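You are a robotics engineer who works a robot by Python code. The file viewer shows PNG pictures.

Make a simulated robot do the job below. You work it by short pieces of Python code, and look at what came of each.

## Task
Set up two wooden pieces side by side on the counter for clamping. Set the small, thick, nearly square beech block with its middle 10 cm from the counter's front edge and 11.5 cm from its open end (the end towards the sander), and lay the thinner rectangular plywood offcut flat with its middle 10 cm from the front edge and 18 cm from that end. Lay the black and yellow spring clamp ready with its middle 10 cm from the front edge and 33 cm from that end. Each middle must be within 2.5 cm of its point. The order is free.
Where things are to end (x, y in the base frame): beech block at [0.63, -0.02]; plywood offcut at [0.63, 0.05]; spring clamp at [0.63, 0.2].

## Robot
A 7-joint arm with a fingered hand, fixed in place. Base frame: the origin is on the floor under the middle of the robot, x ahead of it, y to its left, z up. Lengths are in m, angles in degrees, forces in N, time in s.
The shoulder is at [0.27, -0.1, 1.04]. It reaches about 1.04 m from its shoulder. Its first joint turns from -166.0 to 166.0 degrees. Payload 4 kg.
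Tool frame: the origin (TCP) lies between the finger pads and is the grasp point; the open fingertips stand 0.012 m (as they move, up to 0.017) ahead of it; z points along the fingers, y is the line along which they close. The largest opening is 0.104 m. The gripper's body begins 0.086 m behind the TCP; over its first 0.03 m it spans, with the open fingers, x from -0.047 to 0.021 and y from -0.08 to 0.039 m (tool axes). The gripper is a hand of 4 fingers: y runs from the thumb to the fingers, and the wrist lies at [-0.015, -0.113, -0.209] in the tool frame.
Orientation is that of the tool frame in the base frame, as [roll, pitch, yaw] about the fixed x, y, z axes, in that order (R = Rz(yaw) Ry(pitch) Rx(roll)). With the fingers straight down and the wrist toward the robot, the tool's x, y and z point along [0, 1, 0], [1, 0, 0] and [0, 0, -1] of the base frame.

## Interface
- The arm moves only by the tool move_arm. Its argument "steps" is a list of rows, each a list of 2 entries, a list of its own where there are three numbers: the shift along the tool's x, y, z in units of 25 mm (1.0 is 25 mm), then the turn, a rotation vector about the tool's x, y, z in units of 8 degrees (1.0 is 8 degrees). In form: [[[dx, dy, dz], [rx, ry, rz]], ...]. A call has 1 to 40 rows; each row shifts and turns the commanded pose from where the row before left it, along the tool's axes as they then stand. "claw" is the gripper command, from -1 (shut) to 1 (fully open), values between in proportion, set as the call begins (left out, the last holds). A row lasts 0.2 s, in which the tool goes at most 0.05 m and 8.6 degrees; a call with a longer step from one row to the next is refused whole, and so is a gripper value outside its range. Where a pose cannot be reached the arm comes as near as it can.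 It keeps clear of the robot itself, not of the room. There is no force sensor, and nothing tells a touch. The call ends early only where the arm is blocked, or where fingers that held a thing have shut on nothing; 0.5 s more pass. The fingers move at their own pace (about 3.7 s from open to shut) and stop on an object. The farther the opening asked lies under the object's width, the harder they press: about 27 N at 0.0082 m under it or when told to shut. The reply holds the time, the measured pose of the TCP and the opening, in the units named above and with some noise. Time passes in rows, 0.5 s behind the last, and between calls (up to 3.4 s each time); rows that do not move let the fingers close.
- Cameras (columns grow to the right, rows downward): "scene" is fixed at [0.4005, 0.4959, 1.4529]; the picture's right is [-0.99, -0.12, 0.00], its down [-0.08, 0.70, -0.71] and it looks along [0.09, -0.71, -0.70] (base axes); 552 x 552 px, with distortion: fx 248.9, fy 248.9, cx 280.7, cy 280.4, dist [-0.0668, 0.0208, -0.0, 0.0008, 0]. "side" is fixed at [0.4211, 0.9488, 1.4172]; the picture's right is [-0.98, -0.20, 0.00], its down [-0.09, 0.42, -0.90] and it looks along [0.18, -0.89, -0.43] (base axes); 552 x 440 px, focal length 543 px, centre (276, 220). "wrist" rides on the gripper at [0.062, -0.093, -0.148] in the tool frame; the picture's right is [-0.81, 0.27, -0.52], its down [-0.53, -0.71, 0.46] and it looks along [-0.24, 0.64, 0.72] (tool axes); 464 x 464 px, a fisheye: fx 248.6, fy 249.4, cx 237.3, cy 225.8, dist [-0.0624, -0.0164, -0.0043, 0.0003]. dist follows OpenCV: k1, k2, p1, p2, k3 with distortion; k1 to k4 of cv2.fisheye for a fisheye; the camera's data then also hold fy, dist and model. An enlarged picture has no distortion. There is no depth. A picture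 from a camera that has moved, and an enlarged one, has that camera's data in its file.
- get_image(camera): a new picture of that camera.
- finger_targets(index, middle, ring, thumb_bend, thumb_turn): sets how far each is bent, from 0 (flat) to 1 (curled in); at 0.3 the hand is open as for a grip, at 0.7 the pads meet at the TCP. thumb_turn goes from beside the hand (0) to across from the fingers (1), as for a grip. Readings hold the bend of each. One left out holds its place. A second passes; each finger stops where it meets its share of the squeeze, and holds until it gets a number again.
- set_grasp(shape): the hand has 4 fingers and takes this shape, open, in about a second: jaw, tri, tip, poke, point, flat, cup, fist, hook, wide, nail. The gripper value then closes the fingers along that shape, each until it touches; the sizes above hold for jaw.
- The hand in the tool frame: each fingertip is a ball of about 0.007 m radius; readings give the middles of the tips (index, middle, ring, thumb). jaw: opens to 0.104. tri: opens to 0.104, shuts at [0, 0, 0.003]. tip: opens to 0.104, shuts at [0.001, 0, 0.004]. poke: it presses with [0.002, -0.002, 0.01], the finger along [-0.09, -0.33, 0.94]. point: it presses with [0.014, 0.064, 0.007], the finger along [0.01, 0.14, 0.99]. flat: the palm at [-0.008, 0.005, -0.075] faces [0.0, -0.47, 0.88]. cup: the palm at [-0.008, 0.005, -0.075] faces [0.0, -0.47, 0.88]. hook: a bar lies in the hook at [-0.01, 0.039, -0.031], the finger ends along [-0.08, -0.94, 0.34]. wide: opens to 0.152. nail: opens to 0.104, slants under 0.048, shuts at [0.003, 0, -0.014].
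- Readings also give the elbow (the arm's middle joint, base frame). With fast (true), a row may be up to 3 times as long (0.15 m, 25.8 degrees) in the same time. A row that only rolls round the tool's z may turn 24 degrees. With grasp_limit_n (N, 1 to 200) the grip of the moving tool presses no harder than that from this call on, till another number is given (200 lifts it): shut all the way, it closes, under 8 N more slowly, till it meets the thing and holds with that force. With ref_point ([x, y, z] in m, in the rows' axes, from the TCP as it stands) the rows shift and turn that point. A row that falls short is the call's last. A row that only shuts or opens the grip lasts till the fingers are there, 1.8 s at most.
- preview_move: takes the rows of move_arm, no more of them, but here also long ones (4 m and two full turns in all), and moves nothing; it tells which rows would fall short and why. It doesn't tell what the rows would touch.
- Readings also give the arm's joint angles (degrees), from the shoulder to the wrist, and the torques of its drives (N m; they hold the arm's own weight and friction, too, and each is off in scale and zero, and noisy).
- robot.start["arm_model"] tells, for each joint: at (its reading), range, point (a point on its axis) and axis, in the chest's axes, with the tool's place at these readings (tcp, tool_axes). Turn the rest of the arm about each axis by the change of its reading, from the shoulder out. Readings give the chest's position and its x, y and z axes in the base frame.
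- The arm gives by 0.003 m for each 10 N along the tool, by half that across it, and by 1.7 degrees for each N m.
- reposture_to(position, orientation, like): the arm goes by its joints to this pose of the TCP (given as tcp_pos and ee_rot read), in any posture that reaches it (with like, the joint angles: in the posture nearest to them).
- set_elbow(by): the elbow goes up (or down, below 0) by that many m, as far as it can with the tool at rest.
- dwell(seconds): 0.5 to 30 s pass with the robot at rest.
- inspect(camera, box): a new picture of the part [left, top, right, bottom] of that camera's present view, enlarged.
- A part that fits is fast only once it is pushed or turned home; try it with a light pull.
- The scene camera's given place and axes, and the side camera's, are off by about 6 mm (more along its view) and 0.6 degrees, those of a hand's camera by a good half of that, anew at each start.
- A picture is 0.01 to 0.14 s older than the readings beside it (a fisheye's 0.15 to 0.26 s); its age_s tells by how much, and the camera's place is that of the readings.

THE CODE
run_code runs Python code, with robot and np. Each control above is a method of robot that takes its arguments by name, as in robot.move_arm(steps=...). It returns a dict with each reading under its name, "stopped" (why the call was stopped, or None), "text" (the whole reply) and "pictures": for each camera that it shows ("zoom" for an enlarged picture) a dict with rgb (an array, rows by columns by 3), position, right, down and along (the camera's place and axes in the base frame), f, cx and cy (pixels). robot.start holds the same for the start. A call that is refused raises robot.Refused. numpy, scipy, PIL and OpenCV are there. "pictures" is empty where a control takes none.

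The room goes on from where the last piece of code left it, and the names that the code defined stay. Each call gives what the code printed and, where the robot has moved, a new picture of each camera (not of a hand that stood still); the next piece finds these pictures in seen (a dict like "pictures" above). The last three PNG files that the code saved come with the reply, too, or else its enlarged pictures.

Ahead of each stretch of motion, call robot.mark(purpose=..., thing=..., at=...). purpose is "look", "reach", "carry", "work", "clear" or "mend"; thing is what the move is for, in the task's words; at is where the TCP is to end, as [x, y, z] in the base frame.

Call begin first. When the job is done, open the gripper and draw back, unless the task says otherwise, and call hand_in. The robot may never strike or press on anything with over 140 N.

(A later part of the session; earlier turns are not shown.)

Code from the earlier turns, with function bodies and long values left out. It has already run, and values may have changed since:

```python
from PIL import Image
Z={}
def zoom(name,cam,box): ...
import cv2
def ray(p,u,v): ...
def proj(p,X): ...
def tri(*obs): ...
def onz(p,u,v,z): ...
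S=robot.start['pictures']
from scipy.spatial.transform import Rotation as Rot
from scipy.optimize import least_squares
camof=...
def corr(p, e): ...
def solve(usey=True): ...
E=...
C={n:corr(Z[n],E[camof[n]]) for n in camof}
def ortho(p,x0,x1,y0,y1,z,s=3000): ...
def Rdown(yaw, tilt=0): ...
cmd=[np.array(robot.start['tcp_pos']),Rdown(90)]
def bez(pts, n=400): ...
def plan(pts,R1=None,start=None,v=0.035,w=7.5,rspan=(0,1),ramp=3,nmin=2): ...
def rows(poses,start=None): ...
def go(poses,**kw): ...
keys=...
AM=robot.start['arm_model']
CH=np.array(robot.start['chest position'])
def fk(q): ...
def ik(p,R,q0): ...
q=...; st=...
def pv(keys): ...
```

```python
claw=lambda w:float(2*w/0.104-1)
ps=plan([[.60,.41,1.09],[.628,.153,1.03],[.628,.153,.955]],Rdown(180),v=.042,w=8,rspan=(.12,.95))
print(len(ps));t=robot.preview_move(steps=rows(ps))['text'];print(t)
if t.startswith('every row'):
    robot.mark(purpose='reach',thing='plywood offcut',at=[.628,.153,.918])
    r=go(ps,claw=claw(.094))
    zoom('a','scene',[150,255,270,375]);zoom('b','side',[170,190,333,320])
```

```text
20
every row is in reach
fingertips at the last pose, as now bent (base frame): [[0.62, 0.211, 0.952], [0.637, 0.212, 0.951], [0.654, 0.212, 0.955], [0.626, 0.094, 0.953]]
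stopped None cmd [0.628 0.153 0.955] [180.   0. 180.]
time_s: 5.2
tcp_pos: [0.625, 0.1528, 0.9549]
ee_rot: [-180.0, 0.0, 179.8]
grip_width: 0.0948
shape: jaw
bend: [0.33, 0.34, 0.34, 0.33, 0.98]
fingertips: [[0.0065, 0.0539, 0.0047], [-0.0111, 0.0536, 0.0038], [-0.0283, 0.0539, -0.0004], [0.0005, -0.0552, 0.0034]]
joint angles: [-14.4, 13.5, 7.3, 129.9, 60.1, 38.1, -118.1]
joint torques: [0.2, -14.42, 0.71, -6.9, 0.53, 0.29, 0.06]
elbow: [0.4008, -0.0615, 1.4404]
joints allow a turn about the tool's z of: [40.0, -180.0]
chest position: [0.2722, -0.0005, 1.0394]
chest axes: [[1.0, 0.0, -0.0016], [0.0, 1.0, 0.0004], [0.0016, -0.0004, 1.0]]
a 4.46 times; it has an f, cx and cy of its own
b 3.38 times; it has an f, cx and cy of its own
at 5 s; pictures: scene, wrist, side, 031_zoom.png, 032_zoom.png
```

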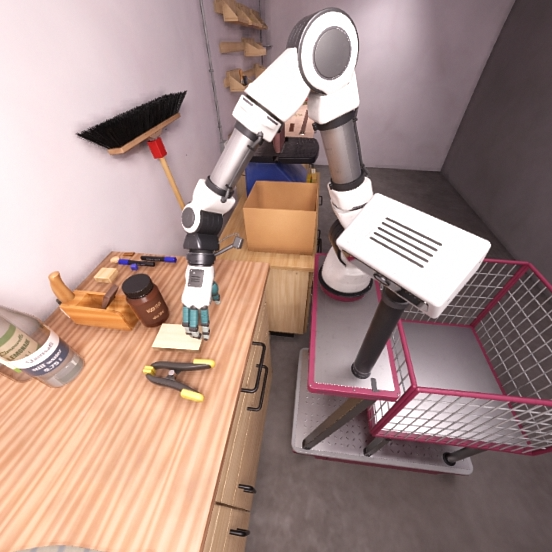

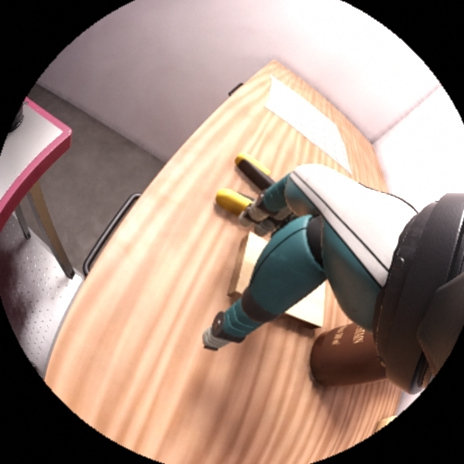

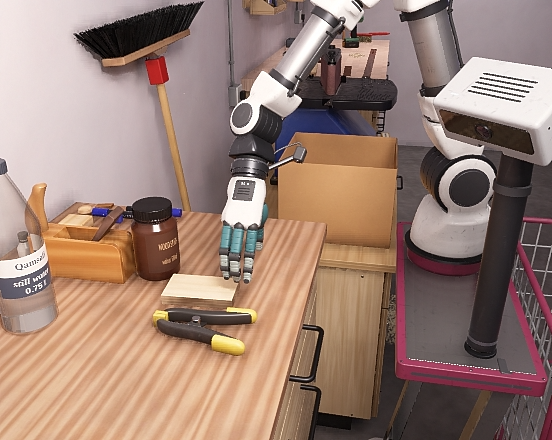

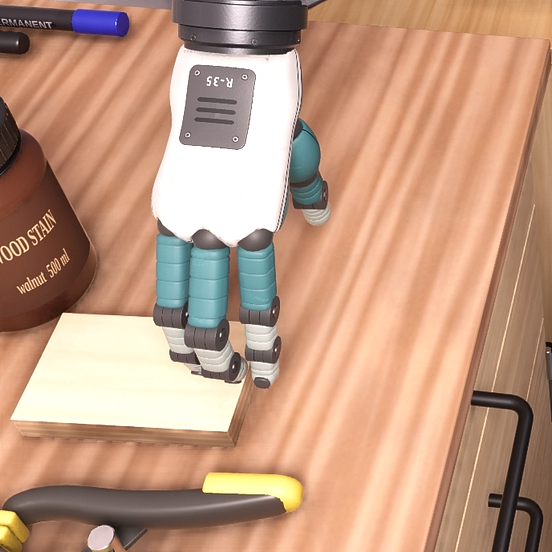

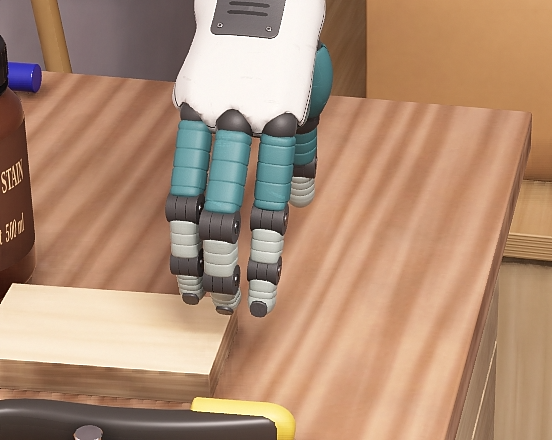

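```python
def cz(n,cam): return corr(Z[n],E[cam])
A=cz('a','scene');B=cz('b','side')
print('ply now',[onz(A,u,v,.9176) for u,v in[(63,313),(10,420),(231,432)]])
print([onz(B,u,v,.9176) for u,v in[(13,283),(209,374)]])
print(tri((A,63,313),(B,13,283)),tri((A,231,432),(B,209,374)))
def tips(r):
    R=Rot.from_euler('xyz',r['ee_rot'],degrees=True);return R.apply(r['fingertips'])+r['tcp_pos']
T=tips(r);print(T,proj(A,T),proj(B,T))
print('path end',[p.round(3) for p,_ in ps[-8:]])
Wc=corr(seen['wrist'],E['wrist']);print('wrist sees',[onz(Wc,u,v,.9176) for u,v in[(249,232),(235,291),(323,325)]])
for c in('scene','side'):
    a=S[c]['rgb'];b=seen[c]['rgb']
    Image.fromarray(((a.astype(int)+b)//2).astype(np.uint8)).resize((a.shape[1]*2,a.shape[0]*2)).save(f'bl_{c}.png')
zoom('w','wrist',[190,170,390,370]);Image.fromarray(Z['w']['rgb']).save('w.png')
```

```text
ply now [array([0.7682, 0.1627, 0.9176]), array([0.7637, 0.2327, 0.9176]), array([0.6418, 0.2246, 0.9176])]
[array([0.7678, 0.1625, 0.9176]), array([0.6436, 0.2249, 0.9176])]
(array([0.7677, 0.163 , 0.918 ]), [0.0001, 0.0001]) (array([0.6431, 0.2239, 0.9166]), [0.0008, 0.0008])
[[0.6187 0.2067 0.9502]
 [0.6363 0.2064 0.9511]
 [0.6535 0.2066 0.9553]
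 [0.6243 0.0976 0.9515]] [[270.4821 374.7416]
 [238.1998 369.5964]
 [204.7378 362.0565]
 [323.0826 214.3388]] [[266.4283 302.1378]
 [231.2734 296.4695]
 [196.5314 285.7079]
 [305.6049 193.6367]]
path end [array([0.614, 0.282, 1.06 ]), array([0.617, 0.25 , 1.051]), array([0.621, 0.22 , 1.04 ]), array([0.624, 0.191, 1.024]), array([0.626, 0.168, 1.001]), array([0.628, 0.156, 0.977]), array([0.628, 0.153, 0.96 ]), array([0.628, 0.153, 0.955])]
wrist sees [array([0.6399, 0.2264, 0.9176]), array([0.645 , 0.1578, 0.9176]), array([0.7663, 0.169 , 0.9176])]
w 1.63 times; it has an f, cx and cy of its own
at 5 s; pictures: bl_scene.png, bl_side.png, w.png
```

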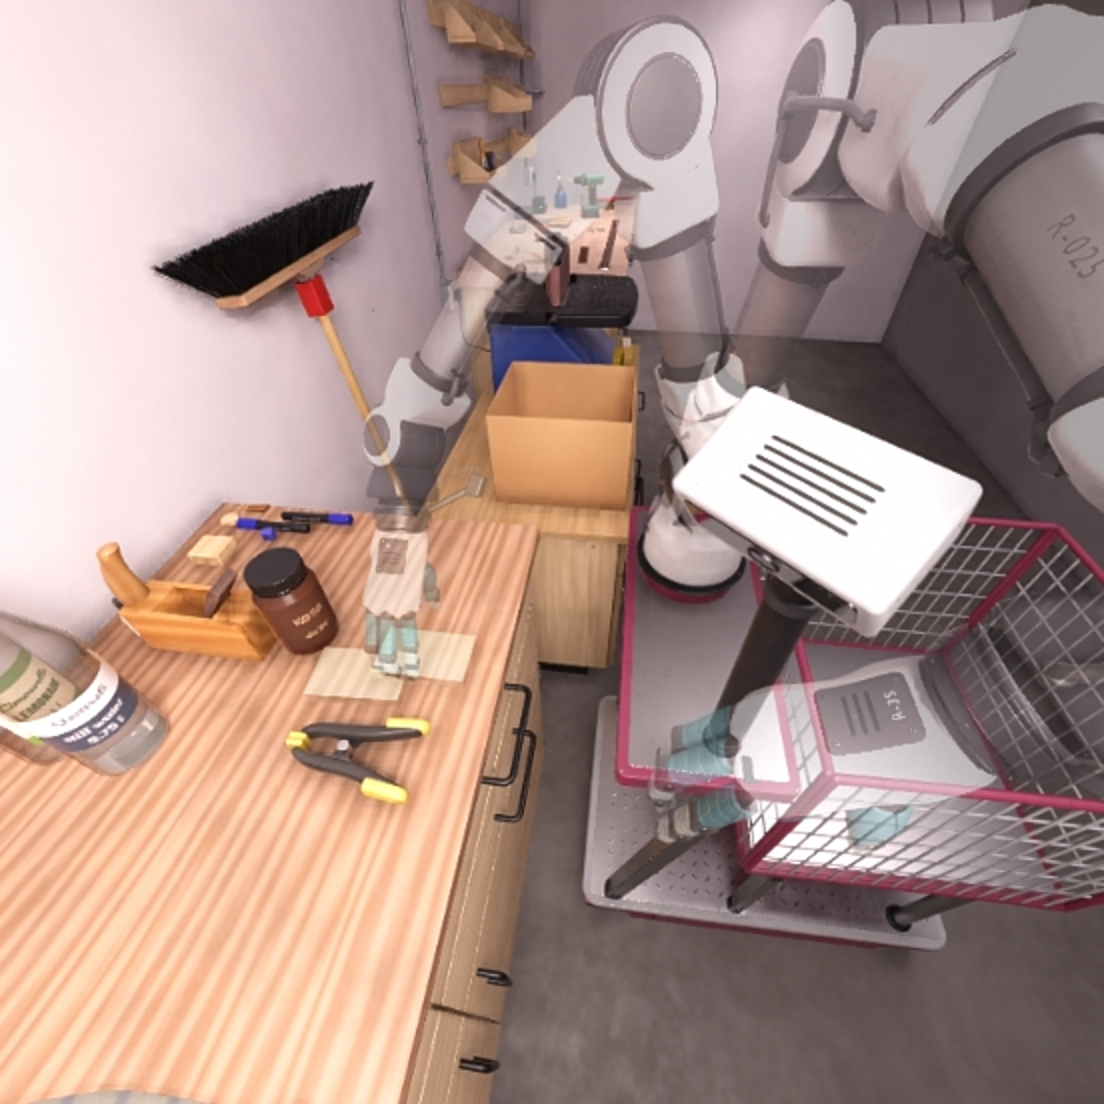

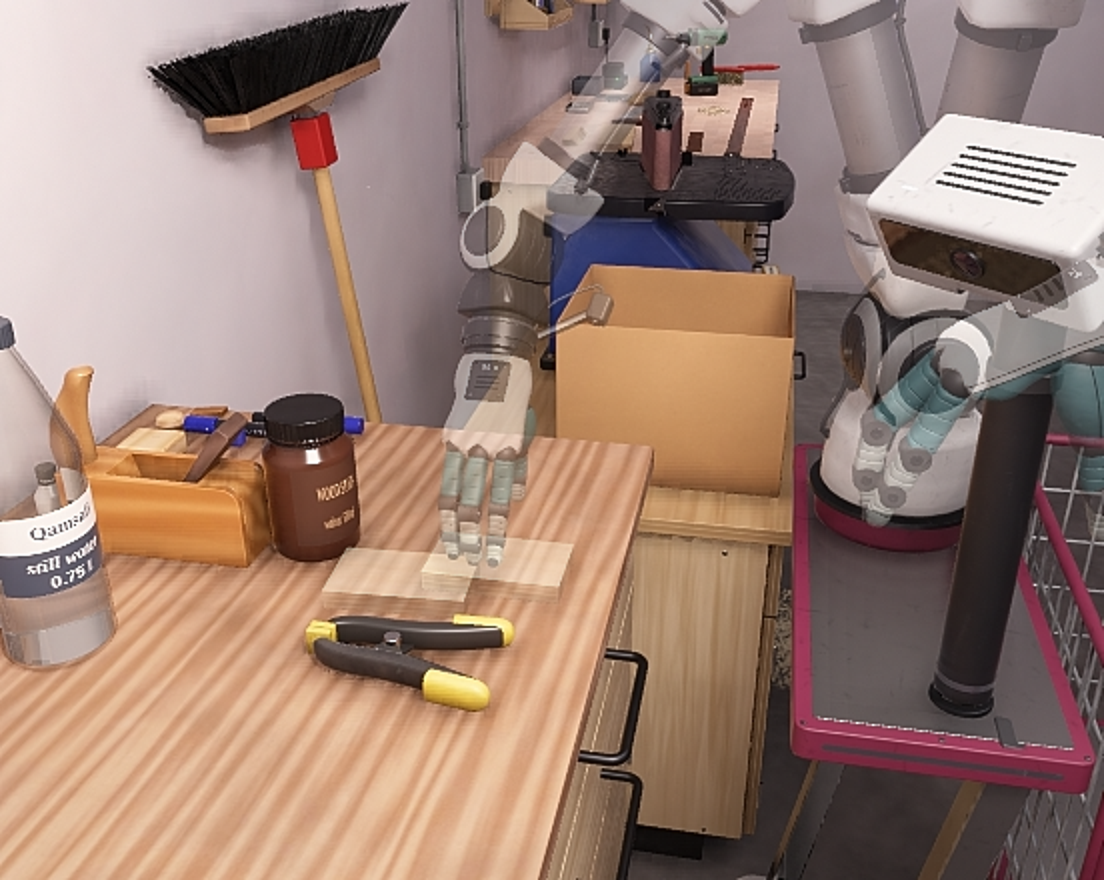

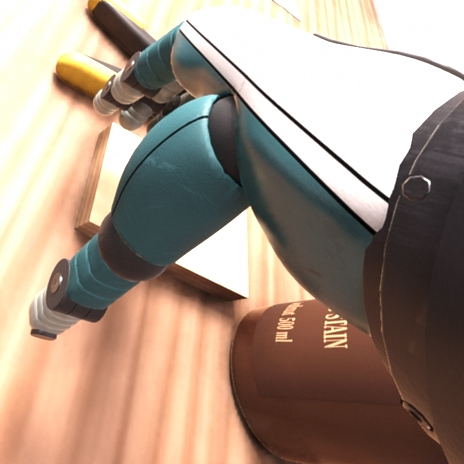

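```python
g=np.array([.699,.1925,.9155])
ps=plan([[g[0],g[1],.958],[g[0],g[1],.94],g],Rdown(183.8),v=.022,rspan=(0,.6),ramp=2)
print([p.round(3) for p,_ in ps])
robot.mark(purpose='reach',thing='plywood offcut',at=g.tolist())
r=go(ps,claw=claw(.088))
zoom('a','scene',[125,275,245,395]);zoom('b','side',[120,210,283,340]);
```

```text
[array([0.632, 0.155, 0.955]), array([0.645, 0.162, 0.956]), array([0.662, 0.172, 0.956]), array([0.679, 0.181, 0.955]), array([0.696, 0.191, 0.952]), array([0.699, 0.192, 0.935]), array([0.699, 0.192, 0.92 ]), array([0.699, 0.192, 0.916])]
stopped None cmd [0.699  0.1925 0.9155] [ 180.     0.  -176.2]
time_s: 7.2
tcp_pos: [0.6965, 0.1927, 0.9161]
ee_rot: [-180.0, -0.1, -176.3]
grip_width: 0.0899
shape: jaw
bend: [0.34, 0.36, 0.36, 0.36, 0.98]
fingertips: [[0.0057, 0.0536, 0.0045], [-0.0099, 0.0511, 0.0037], [-0.0286, 0.0521, 0.0007], [-0.0002, -0.0523, 0.0025]]
joint angles: [-15.1, 26.6, 8.5, 116.5, 55.8, 38.3, -116.9]
joint torques: [0.62, -20.66, 1.61, -6.58, 0.54, 0.32, 0.11]
elbow: [0.4832, -0.0362, 1.4021]
joints allow a turn about the tool's z of: [40.0, -170.0]
chest position: [0.2724, -0.0004, 1.0393]
chest axes: [[1.0, 0.0, -0.0017], [0.0, 1.0, 0.0003], [0.0017, -0.0003, 1.0]]
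a 4.39 times; it has an f, cx and cy of its own
b 3.38 times; it has an f, cx and cy of its own
at 7 s; pictures: scene, wrist, side, 036_zoom.png, 037_zoom.png
```

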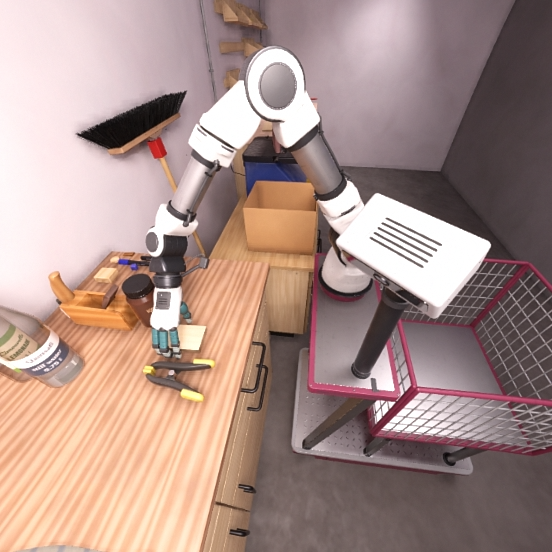

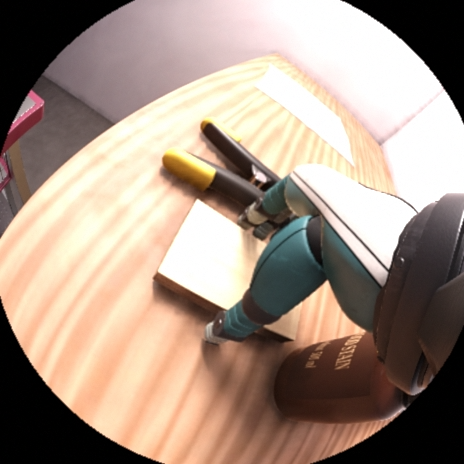

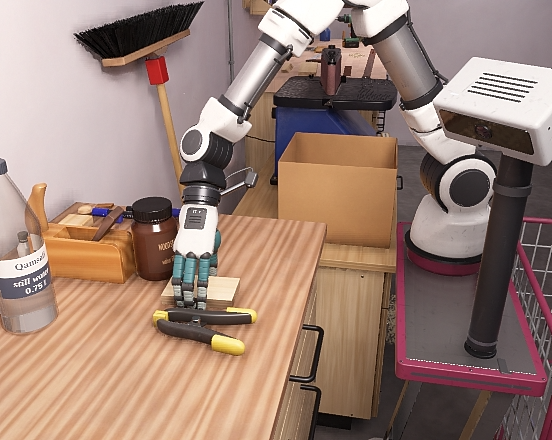

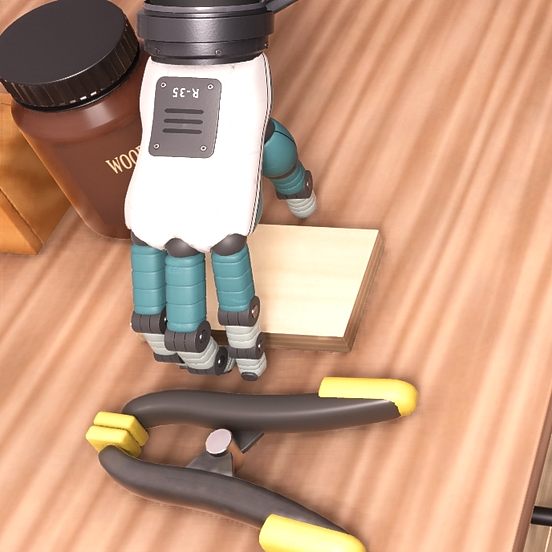

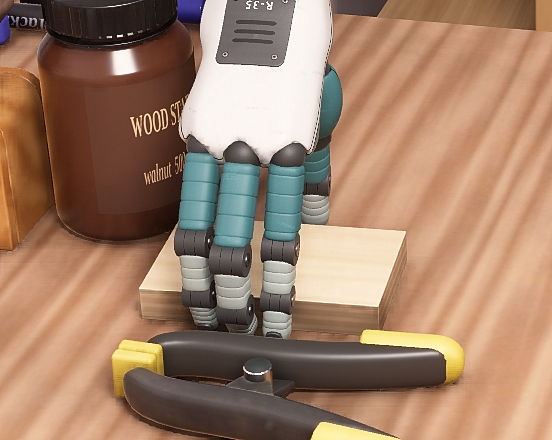

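```python
r=go([(cmd[0]+[0,0,-.001],cmd[1]),(cmd[0]+[0,0,-.001],cmd[1])],claw=-1,grasp_limit_n=12)
zoom('a','scene',[125,275,245,395]);zoom('b','side',[120,210,283,340]);
```

```text
stopped None cmd [0.699  0.1925 0.9145] [ 180.     0.  -176.2]
time_s: 8.1
tcp_pos: [0.6965, 0.1923, 0.9159]
ee_rot: [-180.0, 0.0, -176.3]
grip_width: 0.0702
shape: jaw
bend: [0.43, 0.45, 0.45, 0.43, 0.99]
fingertips: [[0.0059, 0.0419, 0.0038], [-0.0111, 0.0405, 0.0045], [-0.0264, 0.0395, 0.0003], [0.0, -0.043, 0.003]]
joint angles: [-15.1, 26.6, 8.6, 116.6, 55.8, 38.3, -117.0]
joint torques: [0.31, -19.83, 1.22, -7.37, 0.39, 0.42, 0.13]
elbow: [0.4861, -0.0356, 1.4008]
joints allow a turn about the tool's z of: [40.0, -170.0]
chest position: [0.2724, -0.0004, 1.0393]
chest axes: [[1.0, 0.0, -0.0017], [0.0, 1.0, 0.0003], [0.0017, -0.0003, 1.0]]
a 4.39 times; it has an f, cx and cy of its own
b 3.38 times; it has an f, cx and cy of its own
at 8 s; pictures: scene, wrist, side, 040_zoom.png, 041_zoom.png
```

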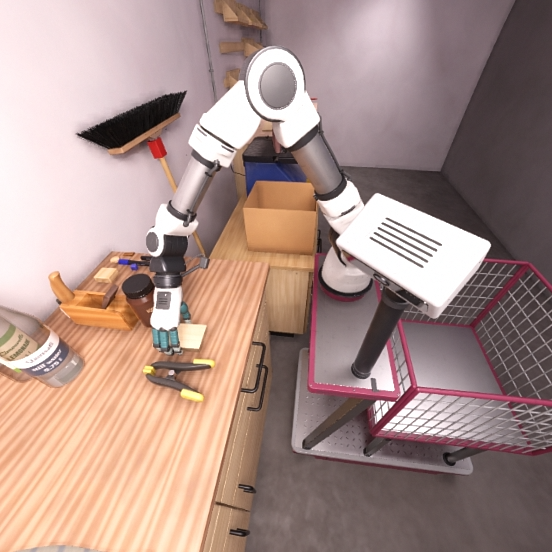

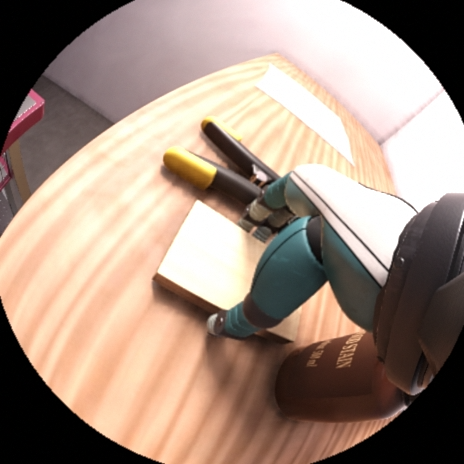

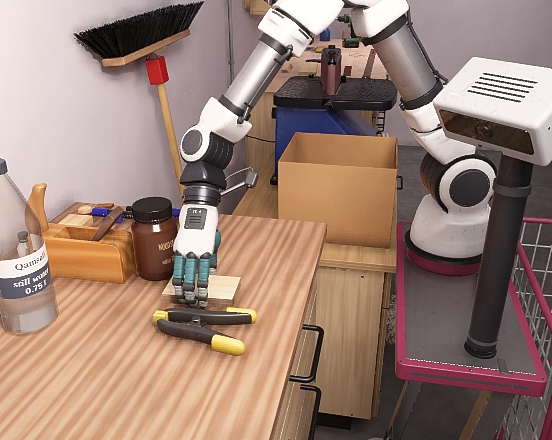

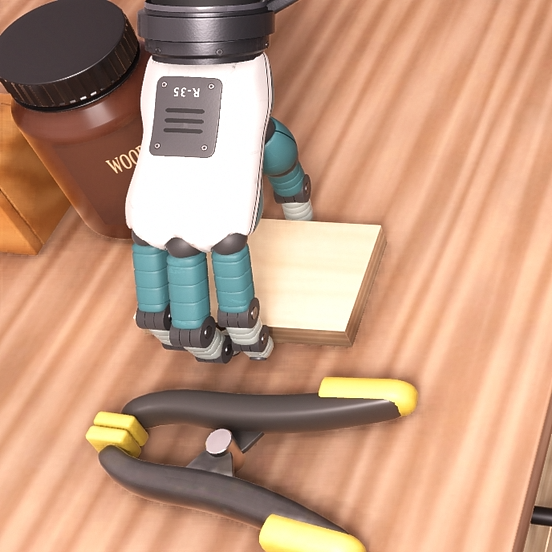

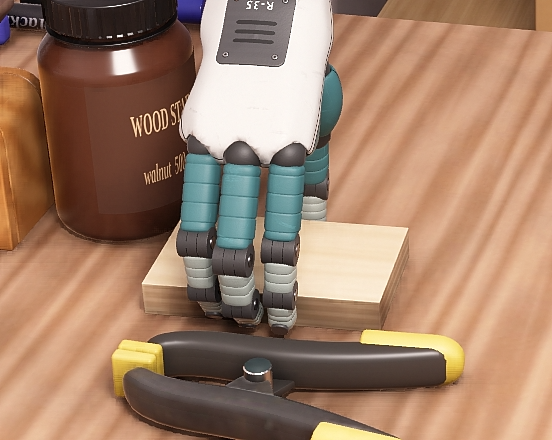

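```python
g=np.array([.624,.053,.915])
ps=plan([[.696,.193,.945],[.645,.18,.95],[g[0],g[1],.95],g],Rdown(180),v=.024,rspan=(.2,.8),ramp=3)
print([p.round(3) for p,_ in ps])
robot.mark(purpose='carry',thing='plywood offcut',at=g.tolist())
r=go(ps)
zoom('a','scene',[165,240,275,350]);zoom('b','side',[190,180,340,300]);
```

```text
[array([0.699, 0.193, 0.918]), array([0.695, 0.192, 0.93 ]), array([0.683, 0.19 , 0.944]), array([0.661, 0.182, 0.948]), array([0.647, 0.163, 0.949]), array([0.64 , 0.141, 0.95 ]), array([0.635, 0.117, 0.95 ]), array([0.631, 0.094, 0.949]), array([0.627, 0.072, 0.943]), array([0.625, 0.057, 0.93 ]), array([0.624, 0.053, 0.919]), array([0.624, 0.053, 0.915])]
stopped None cmd [0.624 0.053 0.915] [180.   0. 180.]
time_s: 10.8
tcp_pos: [0.6229, 0.053, 0.9184]
ee_rot: [179.8, 0.0, -179.7]
grip_width: 0.0651
shape: jaw
bend: [0.46, 0.46, 0.47, 0.45, 0.99]
fingertips: [[0.0059, 0.0376, 0.004], [-0.0118, 0.0378, 0.0025], [-0.028, 0.0378, -0.0001], [-0.0001, -0.0417, 0.0036]]
joint angles: [-3.1, 15.3, 3.4, 135.6, 60.6, 42.6, -134.8]
joint torques: [1.03, -11.56, -0.85, -3.52, -0.52, -0.92, 0.14]
elbow: [0.42, -0.0902, 1.4393]
joints allow a turn about the tool's z of: [40.0, -190.0]
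chest position: [0.272, -0.0007, 1.0395]
chest axes: [[1.0, 0.0, -0.0014], [0.0, 1.0, 0.0006], [0.0014, -0.0006, 1.0]]
a 4.92 times; it has an f, cx and cy of its own
b 3.67 times; it has an f, cx and cy of its own
at 11 s; pictures: scene, wrist, side, 044_zoom.png, 045_zoom.png
```

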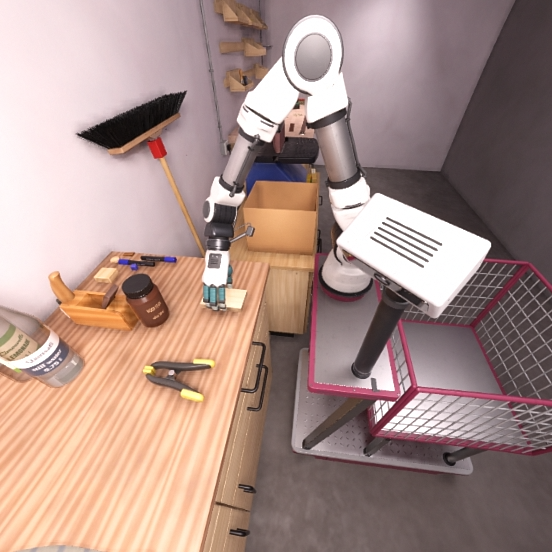

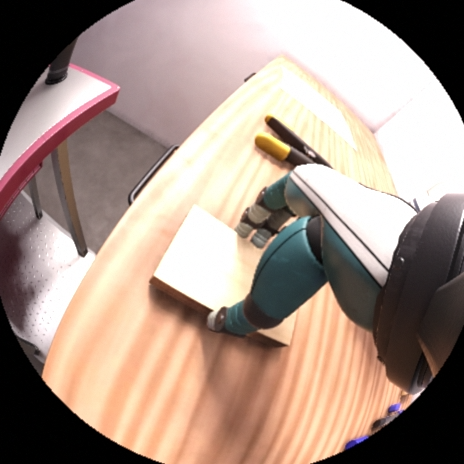

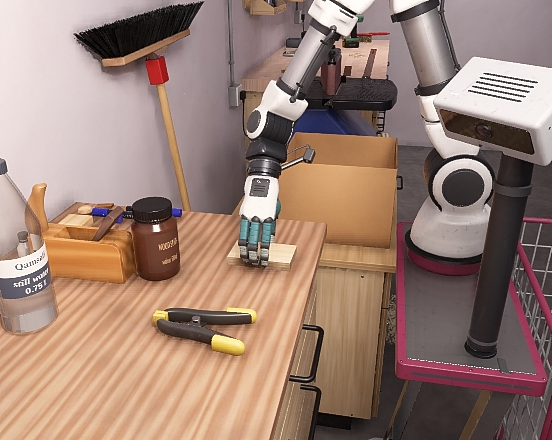

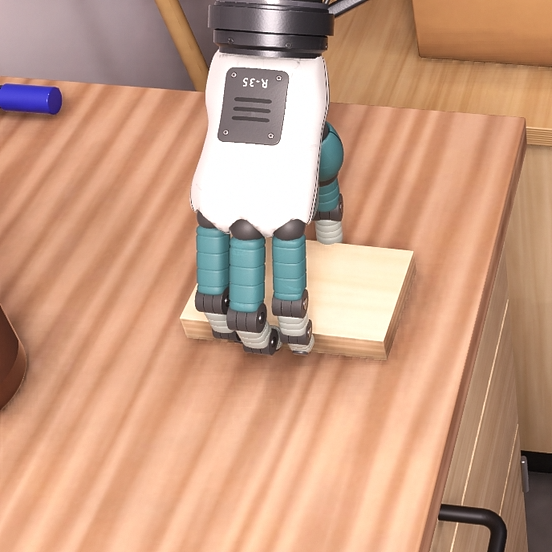

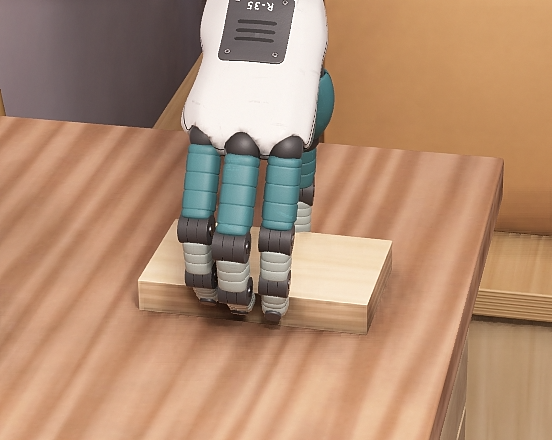

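```python
A=cz('a','scene');print([onz(A,u,v,.9176) for u,v in[(415,251),(384,342),(179,319)]])
robot.mark(purpose='clear',thing='plywood offcut',at=[.624,.053,.92])
r=go([(cmd[0]+[0,0,.002],cmd[1]),(cmd[0]+[0,0,.004],cmd[1])],claw=claw(.086))
robot.mark(purpose='reach',thing='spring clamp',at=[.676,.291,.9125])
ps=plan([[.624,.053,.965],[.65,.17,.975],[.676,.291,.97],[.676,.291,.948]],v=.035,ramp=2)
print([p.round(3) for p,_ in ps])
r=go(ps)
zoom('a','scene',[130,280,260,410]);zoom('b','side',[130,225,310,368]);
```

```text
[array([0.5698, 0.0152, 0.9176]), array([0.5714, 0.0858, 0.9176]), array([0.6921, 0.0839, 0.9176])]
stopped None cmd [0.624 0.053 0.919] [180.   0. 180.]
time_s: 11.6
tcp_pos: [0.6225, 0.0527, 0.9188]
ee_rot: [180.0, 0.0, -179.9]
grip_width: 0.0851
shape: jaw
bend: [0.38, 0.39, 0.39, 0.37, 0.98]
fingertips: [[0.0065, 0.0493, 0.0033], [-0.011, 0.0482, 0.0044], [-0.0284, 0.0476, 0.0001], [-0.0006, -0.0516, 0.0028]]
joint angles: [-3.2, 15.2, 3.3, 135.6, 60.1, 42.5, -134.2]
joint torques: [-0.21, -14.53, 0.45, -6.15, 0.28, 0.46, 0.19]
elbow: [0.4205, -0.0864, 1.4371]
joints allow a turn about the tool's z of: [40.0, -180.0]
chest position: [0.2723, -0.0008, 1.0394]
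chest axes: [[1.0, 0.0, -0.0016], [0.0, 1.0, 0.0006], [0.0016, -0.0006, 1.0]]
[array([0.624, 0.053, 0.927]), array([0.626, 0.062, 0.948]), array([0.632, 0.087, 0.965]), array([0.638, 0.117, 0.97 ]), array([0.645, 0.148, 0.972]), array([0.652, 0.178, 0.973]), array([0.658, 0.209, 0.973]), array([0.665, 0.239, 0.972]), array([0.671, 0.27 , 0.967]), array([0.676, 0.289, 0.955]), array([0.676, 0.291, 0.948])]
stopped None cmd [0.676 0.291 0.948] [180.   0. 180.]
time_s: 14.7
tcp_pos: [0.6734, 0.2914, 0.9467]
ee_rot: [180.0, -0.1, -179.9]
grip_width: 0.0871
shape: jaw
bend: [0.37, 0.37, 0.37, 0.37, 0.98]
fingertips: [[0.0057, 0.0498, 0.0048], [-0.0103, 0.05, 0.0039], [-0.028, 0.0513, -0.0002], [-0.0006, -0.0516, 0.0028]]
joint angles: [-25.4, 25.6, 10.4, 111.8, 53.5, 32.5, -99.8]
joint torques: [0.26, -21.23, 1.05, -7.55, 0.49, 0.14, 0.06]
elbow: [0.467, -0.0023, 1.4057]
joints allow a turn about the tool's z of: [50.0, -170.0]
chest position: [0.2724, -0.0001, 1.0394]
chest axes: [[1.0, 0.0001, -0.0017], [-0.0001, 1.0, 0.0001], [0.0017, -0.0001, 1.0]]
a 4.06 times; it has an f, cx and cy of its own
b 3.07 times; it has an f, cx and cy of its own
at 15 s; pictures: scene, wrist, side, 049_zoom.png, 050_zoom.png
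```

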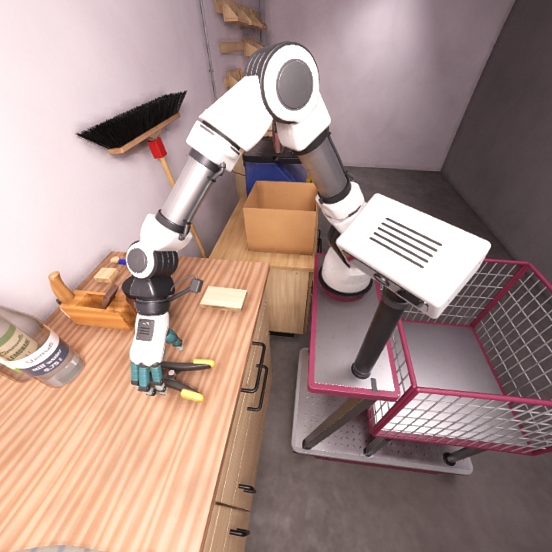

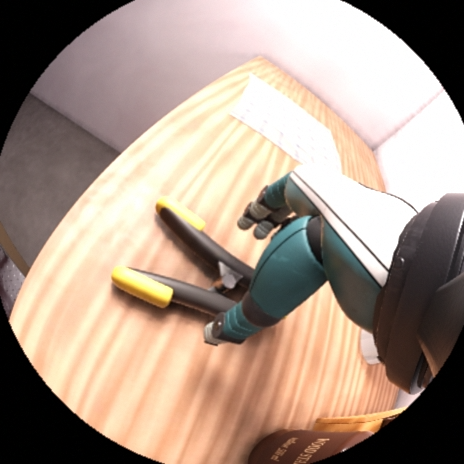

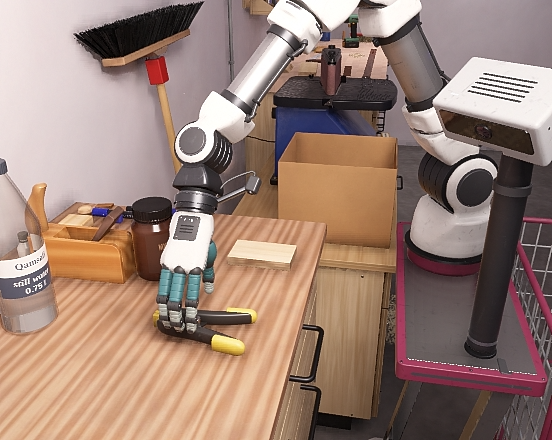

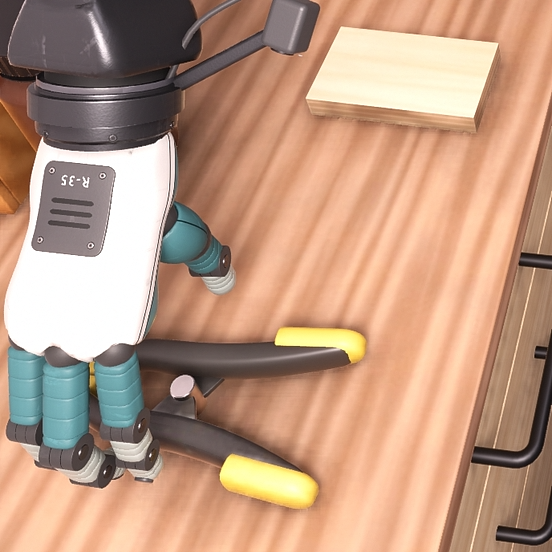

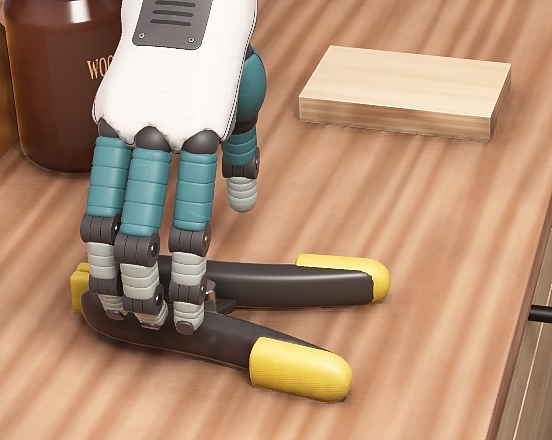

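```python
A=cz('a','scene');print('pin',onz(A,182,386,.9245))
r=go(plan([[.675,.291,.913]],v=.015,ramp=2),claw=claw(.078))
r=go([(cmd[0],cmd[1])],claw=-1,grasp_limit_n=12)
zoom('a','scene',[120,300,240,420]);zoom('b','side',[130,255,280,375]);
```

```text
pin [0.6818 0.2915 0.9245]
stopped None cmd [0.675 0.291 0.913] [180.   0. 180.]
time_s: 16.0
tcp_pos: [0.6737, 0.2898, 0.9126]
ee_rot: [180.0, 0.0, -179.9]
grip_width: 0.081
shape: jaw
bend: [0.4, 0.4, 0.4, 0.38, 0.99]
fingertips: [[0.006, 0.0463, 0.0031], [-0.0112, 0.0458, 0.0035], [-0.0282, 0.0475, 0.0002], [0.0, -0.0455, 0.0042]]
joint angles: [-23.1, 29.0, 13.2, 113.4, 57.5, 28.7, -105.9]
joint torques: [0.42, -20.82, 1.72, -7.16, 0.48, 0.23, 0.08]
elbow: [0.489, 0.0039, 1.3902]
joints allow a turn about the tool's z of: [30.0, -170.0]
chest position: [0.2724, -0.0002, 1.0394]
chest axes: [[1.0, 0.0, -0.0017], [0.0, 1.0, 0.0001], [0.0017, -0.0001, 1.0]]
stopped None cmd [0.675 0.291 0.913] [180.   0. 180.]
time_s: 18.1
tcp_pos: [0.6738, 0.2896, 0.9124]
ee_rot: [180.0, -0.1, -179.9]
grip_width: 0.0509
shape: jaw
bend: [0.53, 0.54, 0.56, 0.48, 0.99]
fingertips: [[0.0057, 0.0301, 0.0043], [-0.0108, 0.0278, 0.0041], [-0.0278, 0.026, 0.0005], [0.0008, -0.0383, 0.0027]]
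joint angles: [-23.0, 29.0, 13.2, 113.4, 57.5, 28.7, -106.0]
joint torques: [-0.49, -20.69, 1.35, -7.64, 0.39, 0.13, 0.09]
elbow: [0.489, 0.0039, 1.3902]
joints allow a turn about the tool's z of: [30.0, -170.0]
chest position: [0.2724, -0.0002, 1.0394]
chest axes: [[1.0, 0.0, -0.0017], [0.0, 1.0, 0.0001], [0.0017, -0.0001, 1.0]]
a 4.35 times; it has an f, cx and cy of its own
b 3.67 times; it has an f, cx and cy of its own
at 18 s; pictures: scene, wrist, side, 054_zoom.png, 055_zoom.png
```

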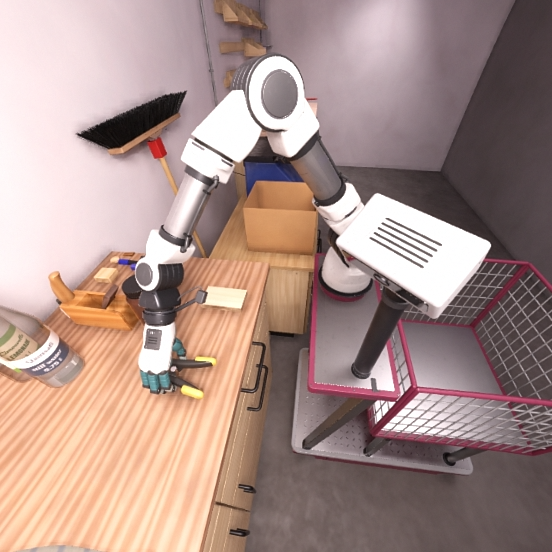

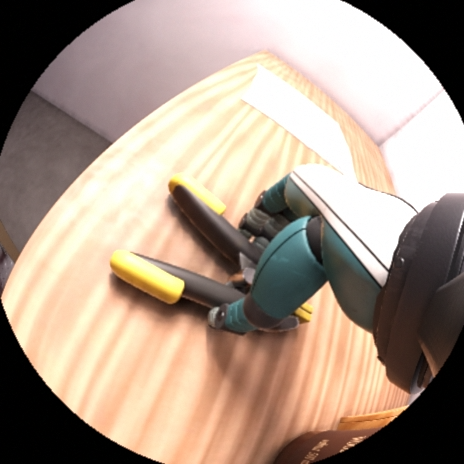

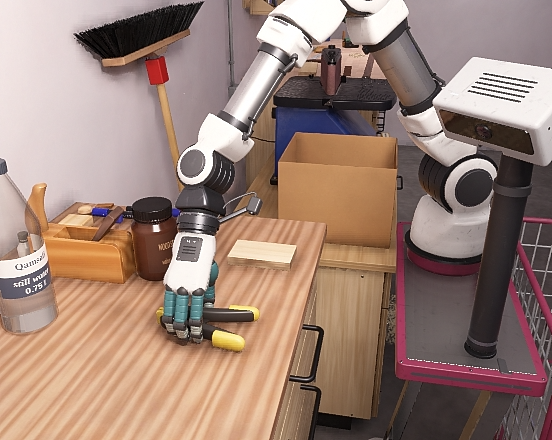

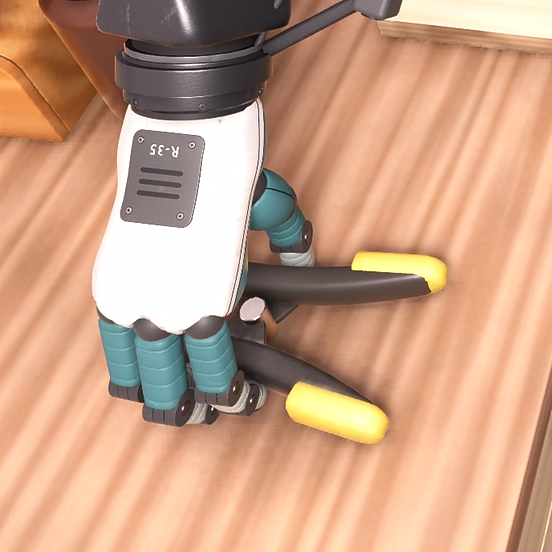

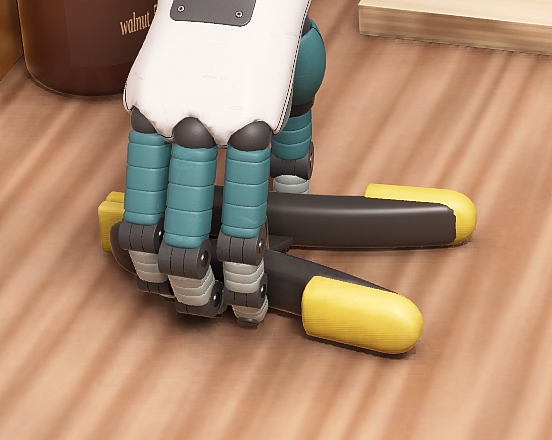

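```python
A=cz('a','scene');pin=onz(A,252,309,.9245);t1=onz(A,448,272,.91);t2=onz(A,389,427,.91)
ax=pin[:2]-(t1+t2)[:2]/2;ax/=np.linalg.norm(ax);mid=(t1+t2)[:2]/2+ax*.079;print(pin,t1,t2,ax,mid)
g=np.r_[cmd[0][:2]+np.array([.631,.199])-mid,.914]
robot.mark(purpose='carry',thing='spring clamp',at=g.round(3).tolist())
r=go(plan([[.675,.291,.948],[g[0],g[1],.948],g],v=.02,ramp=3))
zoom('a','scene',[145,275,265,395]);zoom('b','side',[165,225,315,345]);
```

```text
[0.6814 0.2822 0.9245] [0.5929 0.2431 0.91  ] [0.5962 0.3247 0.91  ] [ 0.9998 -0.0194] [0.6735 0.2824]
stopped None cmd [0.6325 0.2076 0.914 ] [180.   0. 180.]
time_s: 20.6
tcp_pos: [0.6303, 0.2084, 0.9135]
ee_rot: [180.0, -0.1, -179.9]
grip_width: 0.0495
shape: jaw
bend: [0.53, 0.54, 0.56, 0.47, 1.0]
fingertips: [[0.0056, 0.0291, 0.0039], [-0.0113, 0.0274, 0.0038], [-0.0268, 0.0266, 0.0004], [-0.0001, -0.0401, 0.0031]]
joint angles: [-15.7, 21.4, 13.7, 127.0, 65.7, 30.2, -120.2]
joint torques: [-0.06, -17.98, 1.37, -6.63, 0.51, 0.37, 0.14]
elbow: [0.4503, -0.0377, 1.4187]
joints allow a turn about the tool's z of: [30.0, -190.0]
chest position: [0.2724, -0.0004, 1.0394]
chest axes: [[1.0, 0.0, -0.0017], [0.0, 1.0, 0.0003], [0.0017, -0.0003, 1.0]]
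a 4.43 times; it has an f, cx and cy of its own
b 3.67 times; it has an f, cx and cy of its own
at 21 s; pictures: scene, wrist, side, 058_zoom.png, 059_zoom.png
```

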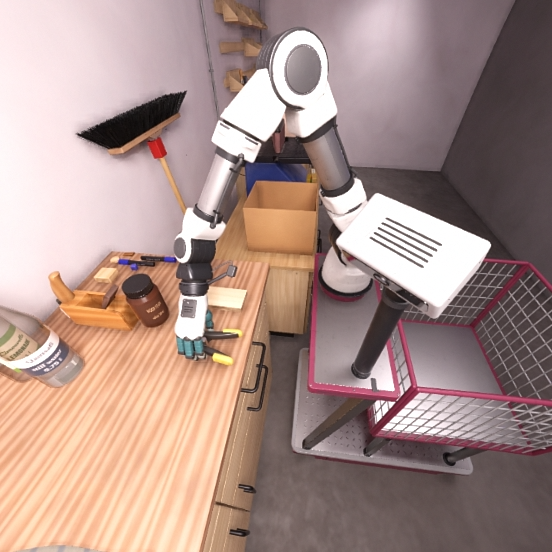

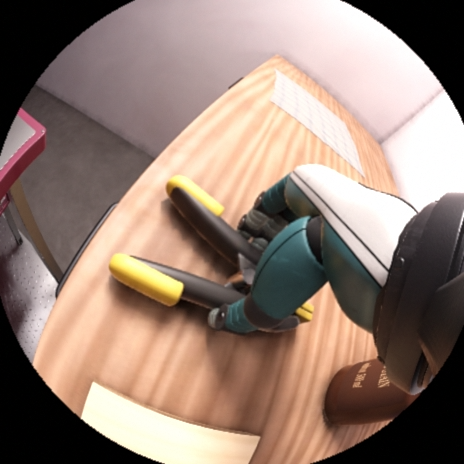

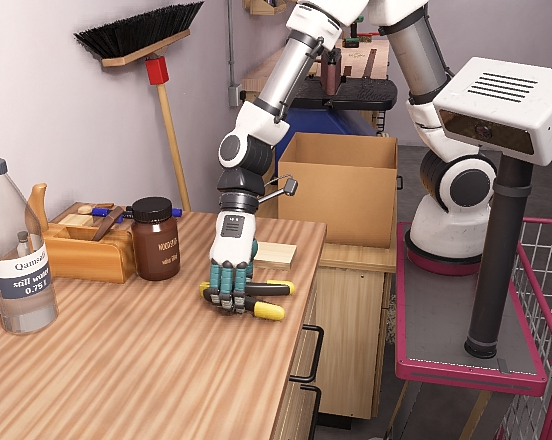

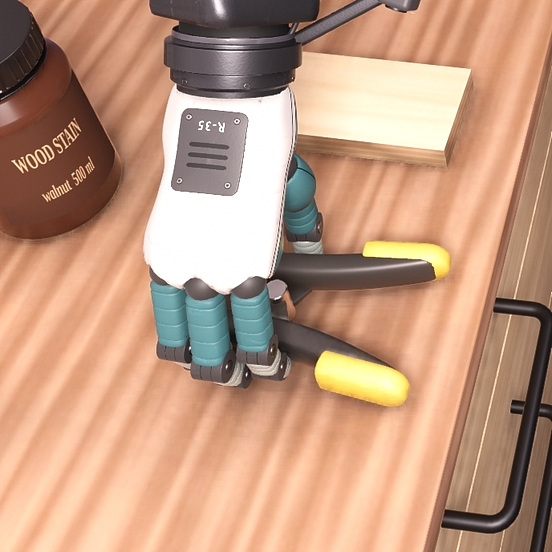

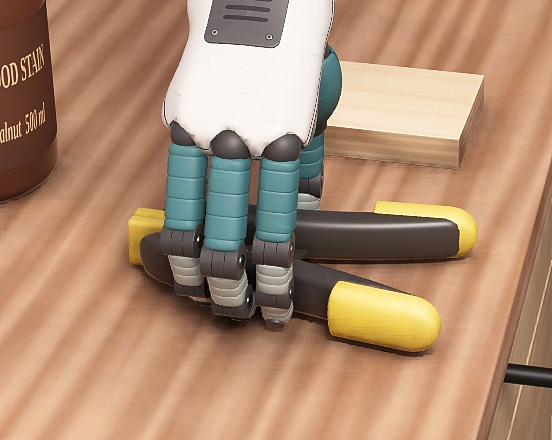

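```python
A=cz('a','scene');print(onz(A,277,291,.9245),onz(A,451,260,.91),onz(A,410,389,.91))
SP=[([.006,.047,.004],.008),([-.028,.047,0],.008),([-.011,.056,-.035],.012),([-.03,.05,-.04],.012),([.012,.045,-.035],.012),([0,-.05,.003],.009),([0,-.05,-.03],.013),([.005,-.04,-.065],.022),([-.012,0,-.08],.037),([-.012,-.04,-.115],.04),([-.015,-.075,-.16],.045),([-.015,-.113,-.209],.06),([.062,-.093,-.148],.025)]
def boxd(p,lo,hi): return np.linalg.norm(np.maximum(np.maximum(np.array(lo)-p,p-np.array(hi)),0))
def cyld(p,c,r,top): return np.hypot(max(np.hypot(*(p[:2]-c))-r,0),max(p[2]-top,0))
OB={'jar':lambda p:cyld(p,[.808,.135],.043,1.04),'plane':lambda p:boxd(p,[.85,.128,.9],[1.035,.19,.98]),'wedge':lambda p:boxd(p,[.86,.135,.9],[.92,.18,1.035]),'horn':lambda p:cyld(p,[1.008,.156],.022,1.07),'wall':lambda p:1.13-p[0],'bottle':lambda p:cyld(p,[.95,.313],.045,1.2)}
def clear(ps,extra=[]):
    return {k:round(min(f(p+R.apply(c))-rr for p,R in ps for c,rr in SP+extra),3) for k,f in OB.items()}
st=[cmd[0]+[0,-.004,0],cmd[1]]
ps=plan([[.6325,.2036,1.0],[.70,-.01,1.05],[1.04,0,1.04],[1.046,.004,.958]],Rdown(90),start=st,v=.042,w=8,rspan=(.2,.88))
cl=clear(ps);print(len(ps),cl,[p.round(3) for p,_ in ps])
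t=robot.preview_move(steps=rows([tuple(st)]+ps))['text'];print(t)
if t.startswith('every row') and min(cl.values())>.012:
    robot.mark(purpose='clear',thing='spring clamp',at=st[0].round(3).tolist())
    r=go([(cmd[0]+[0,-.001,0],cmd[1]),tuple(st)],claw=claw(.08))
    if r['grip_width']>.07:
        robot.mark(purpose='reach',thing='beech block',at=[1.051,.005,.914])
        r=go(ps)
        zoom('a','scene',[60,205,170,315]);zoom('b','side',[20,120,190,256]);zoom('w','wrist',[160,190,340,370])
```

```text
[0.6373 0.1985 0.9245] [0.5506 0.1578 0.91  ] [0.553  0.2385 0.91  ]
24 {'jar': np.float64(0.037), 'plane': np.float64(0.105), 'wedge': np.float64(0.079), 'horn': np.float64(0.066), 'wall': np.float64(0.016), 'bottle': np.float64(0.177)} [array([0.632, 0.204, 0.919]), array([0.633, 0.202, 0.934]), array([0.635, 0.195, 0.958]), array([0.64 , 0.179, 0.983]), array([0.648, 0.156, 1.002]), array([0.656, 0.13 , 1.015]), array([0.664, 0.103, 1.024]), array([0.675, 0.075, 1.03 ]), array([0.692, 0.05 , 1.036]), array([0.714, 0.03 , 1.04 ]), array([0.74 , 0.015, 1.043]), array([0.768, 0.005, 1.045]), array([ 0.798, -0.001,  1.046]), array([ 0.828, -0.004,  1.046]), array([ 0.858, -0.005,  1.045]), array([ 0.888, -0.004,  1.044]), array([ 0.918, -0.003,  1.042]), array([ 0.948, -0.002,  1.037]), array([ 0.977, -0.001,  1.029]), array([1.005, 0.   , 1.018]), array([1.029, 0.002, 0.999]), array([1.042, 0.003, 0.978]), array([1.045, 0.004, 0.963]), array([1.046, 0.004, 0.958])]
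every row is in reach
fingertips at the last pose, as now bent (base frame): [[1.073, 0.01, 0.954], [1.071, -0.007, 0.954], [1.07, -0.023, 0.958], [1.004, 0.004, 0.955]]
stopped None cmd [0.6325 0.2036 0.914 ] [180.   0. 180.]
time_s: 21.9
tcp_pos: [0.6316, 0.2033, 0.9142]
ee_rot: [179.9, -0.1, -179.8]
grip_width: 0.0789
shape: jaw
bend: [0.39, 0.39, 0.39, 0.4, 0.98]
fingertips: [[0.0062, 0.0463, 0.0031], [-0.0107, 0.0469, 0.004], [-0.0264, 0.0471, -0.0002], [-0.0006, -0.0485, 0.002]]
joint angles: [-15.2, 21.2, 13.6, 127.4, 65.8, 30.5, -120.9]
joint torques: [0.43, -17.48, 1.25, -6.36, 0.39, 0.48, 0.13]
elbow: [0.4502, -0.0425, 1.4228]
joints allow a turn about the tool's z of: [30.0, -190.0]
chest position: [0.2723, -0.0005, 1.0394]
chest axes: [[1.0, 0.0, -0.0017], [0.0, 1.0, 0.0004], [0.0017, -0.0004, 1.0]]
stopped None cmd [1.046 0.004 0.958] [180.   0.  90.]
time_s: 27.2
tcp_pos: [1.0447, 0.0046, 0.957]
ee_rot: [180.0, -0.2, 90.1]
grip_width: 0.0799
shape: jaw
bend: [0.39, 0.39, 0.39, 0.39, 0.99]
fingertips: [[0.0062, 0.0463, 0.0031], [-0.0107, 0.0469, 0.004], [-0.0273, 0.0477, -0.0001], [-0.0006, -0.0485, 0.002]]
joint angles: [-24.8, 46.3, -29.6, 76.7, 34.6, 26.6, -16.0]
joint torques: [-0.4, -28.89, -3.83, -8.55, 0.21, -0.87, 0.12]
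elbow: [0.5796, 0.0183, 1.3087]
joints allow a turn about the tool's z of: [90.0, -90.0]
chest position: [0.2727, -0.0004, 1.0393]
chest axes: [[1.0, 0.0, -0.002], [0.0, 1.0, 0.0003], [0.002, -0.0003, 1.0]]
a 4.62 times; it has an f, cx and cy of its own
b 3.24 times; it has an f, cx and cy of its own
w 2.04 times; it has an f, cx and cy of its own
at 27 s; pictures: scene, wrist, side, 064_zoom.png, 065_zoom.png, 066_zoom.png
```

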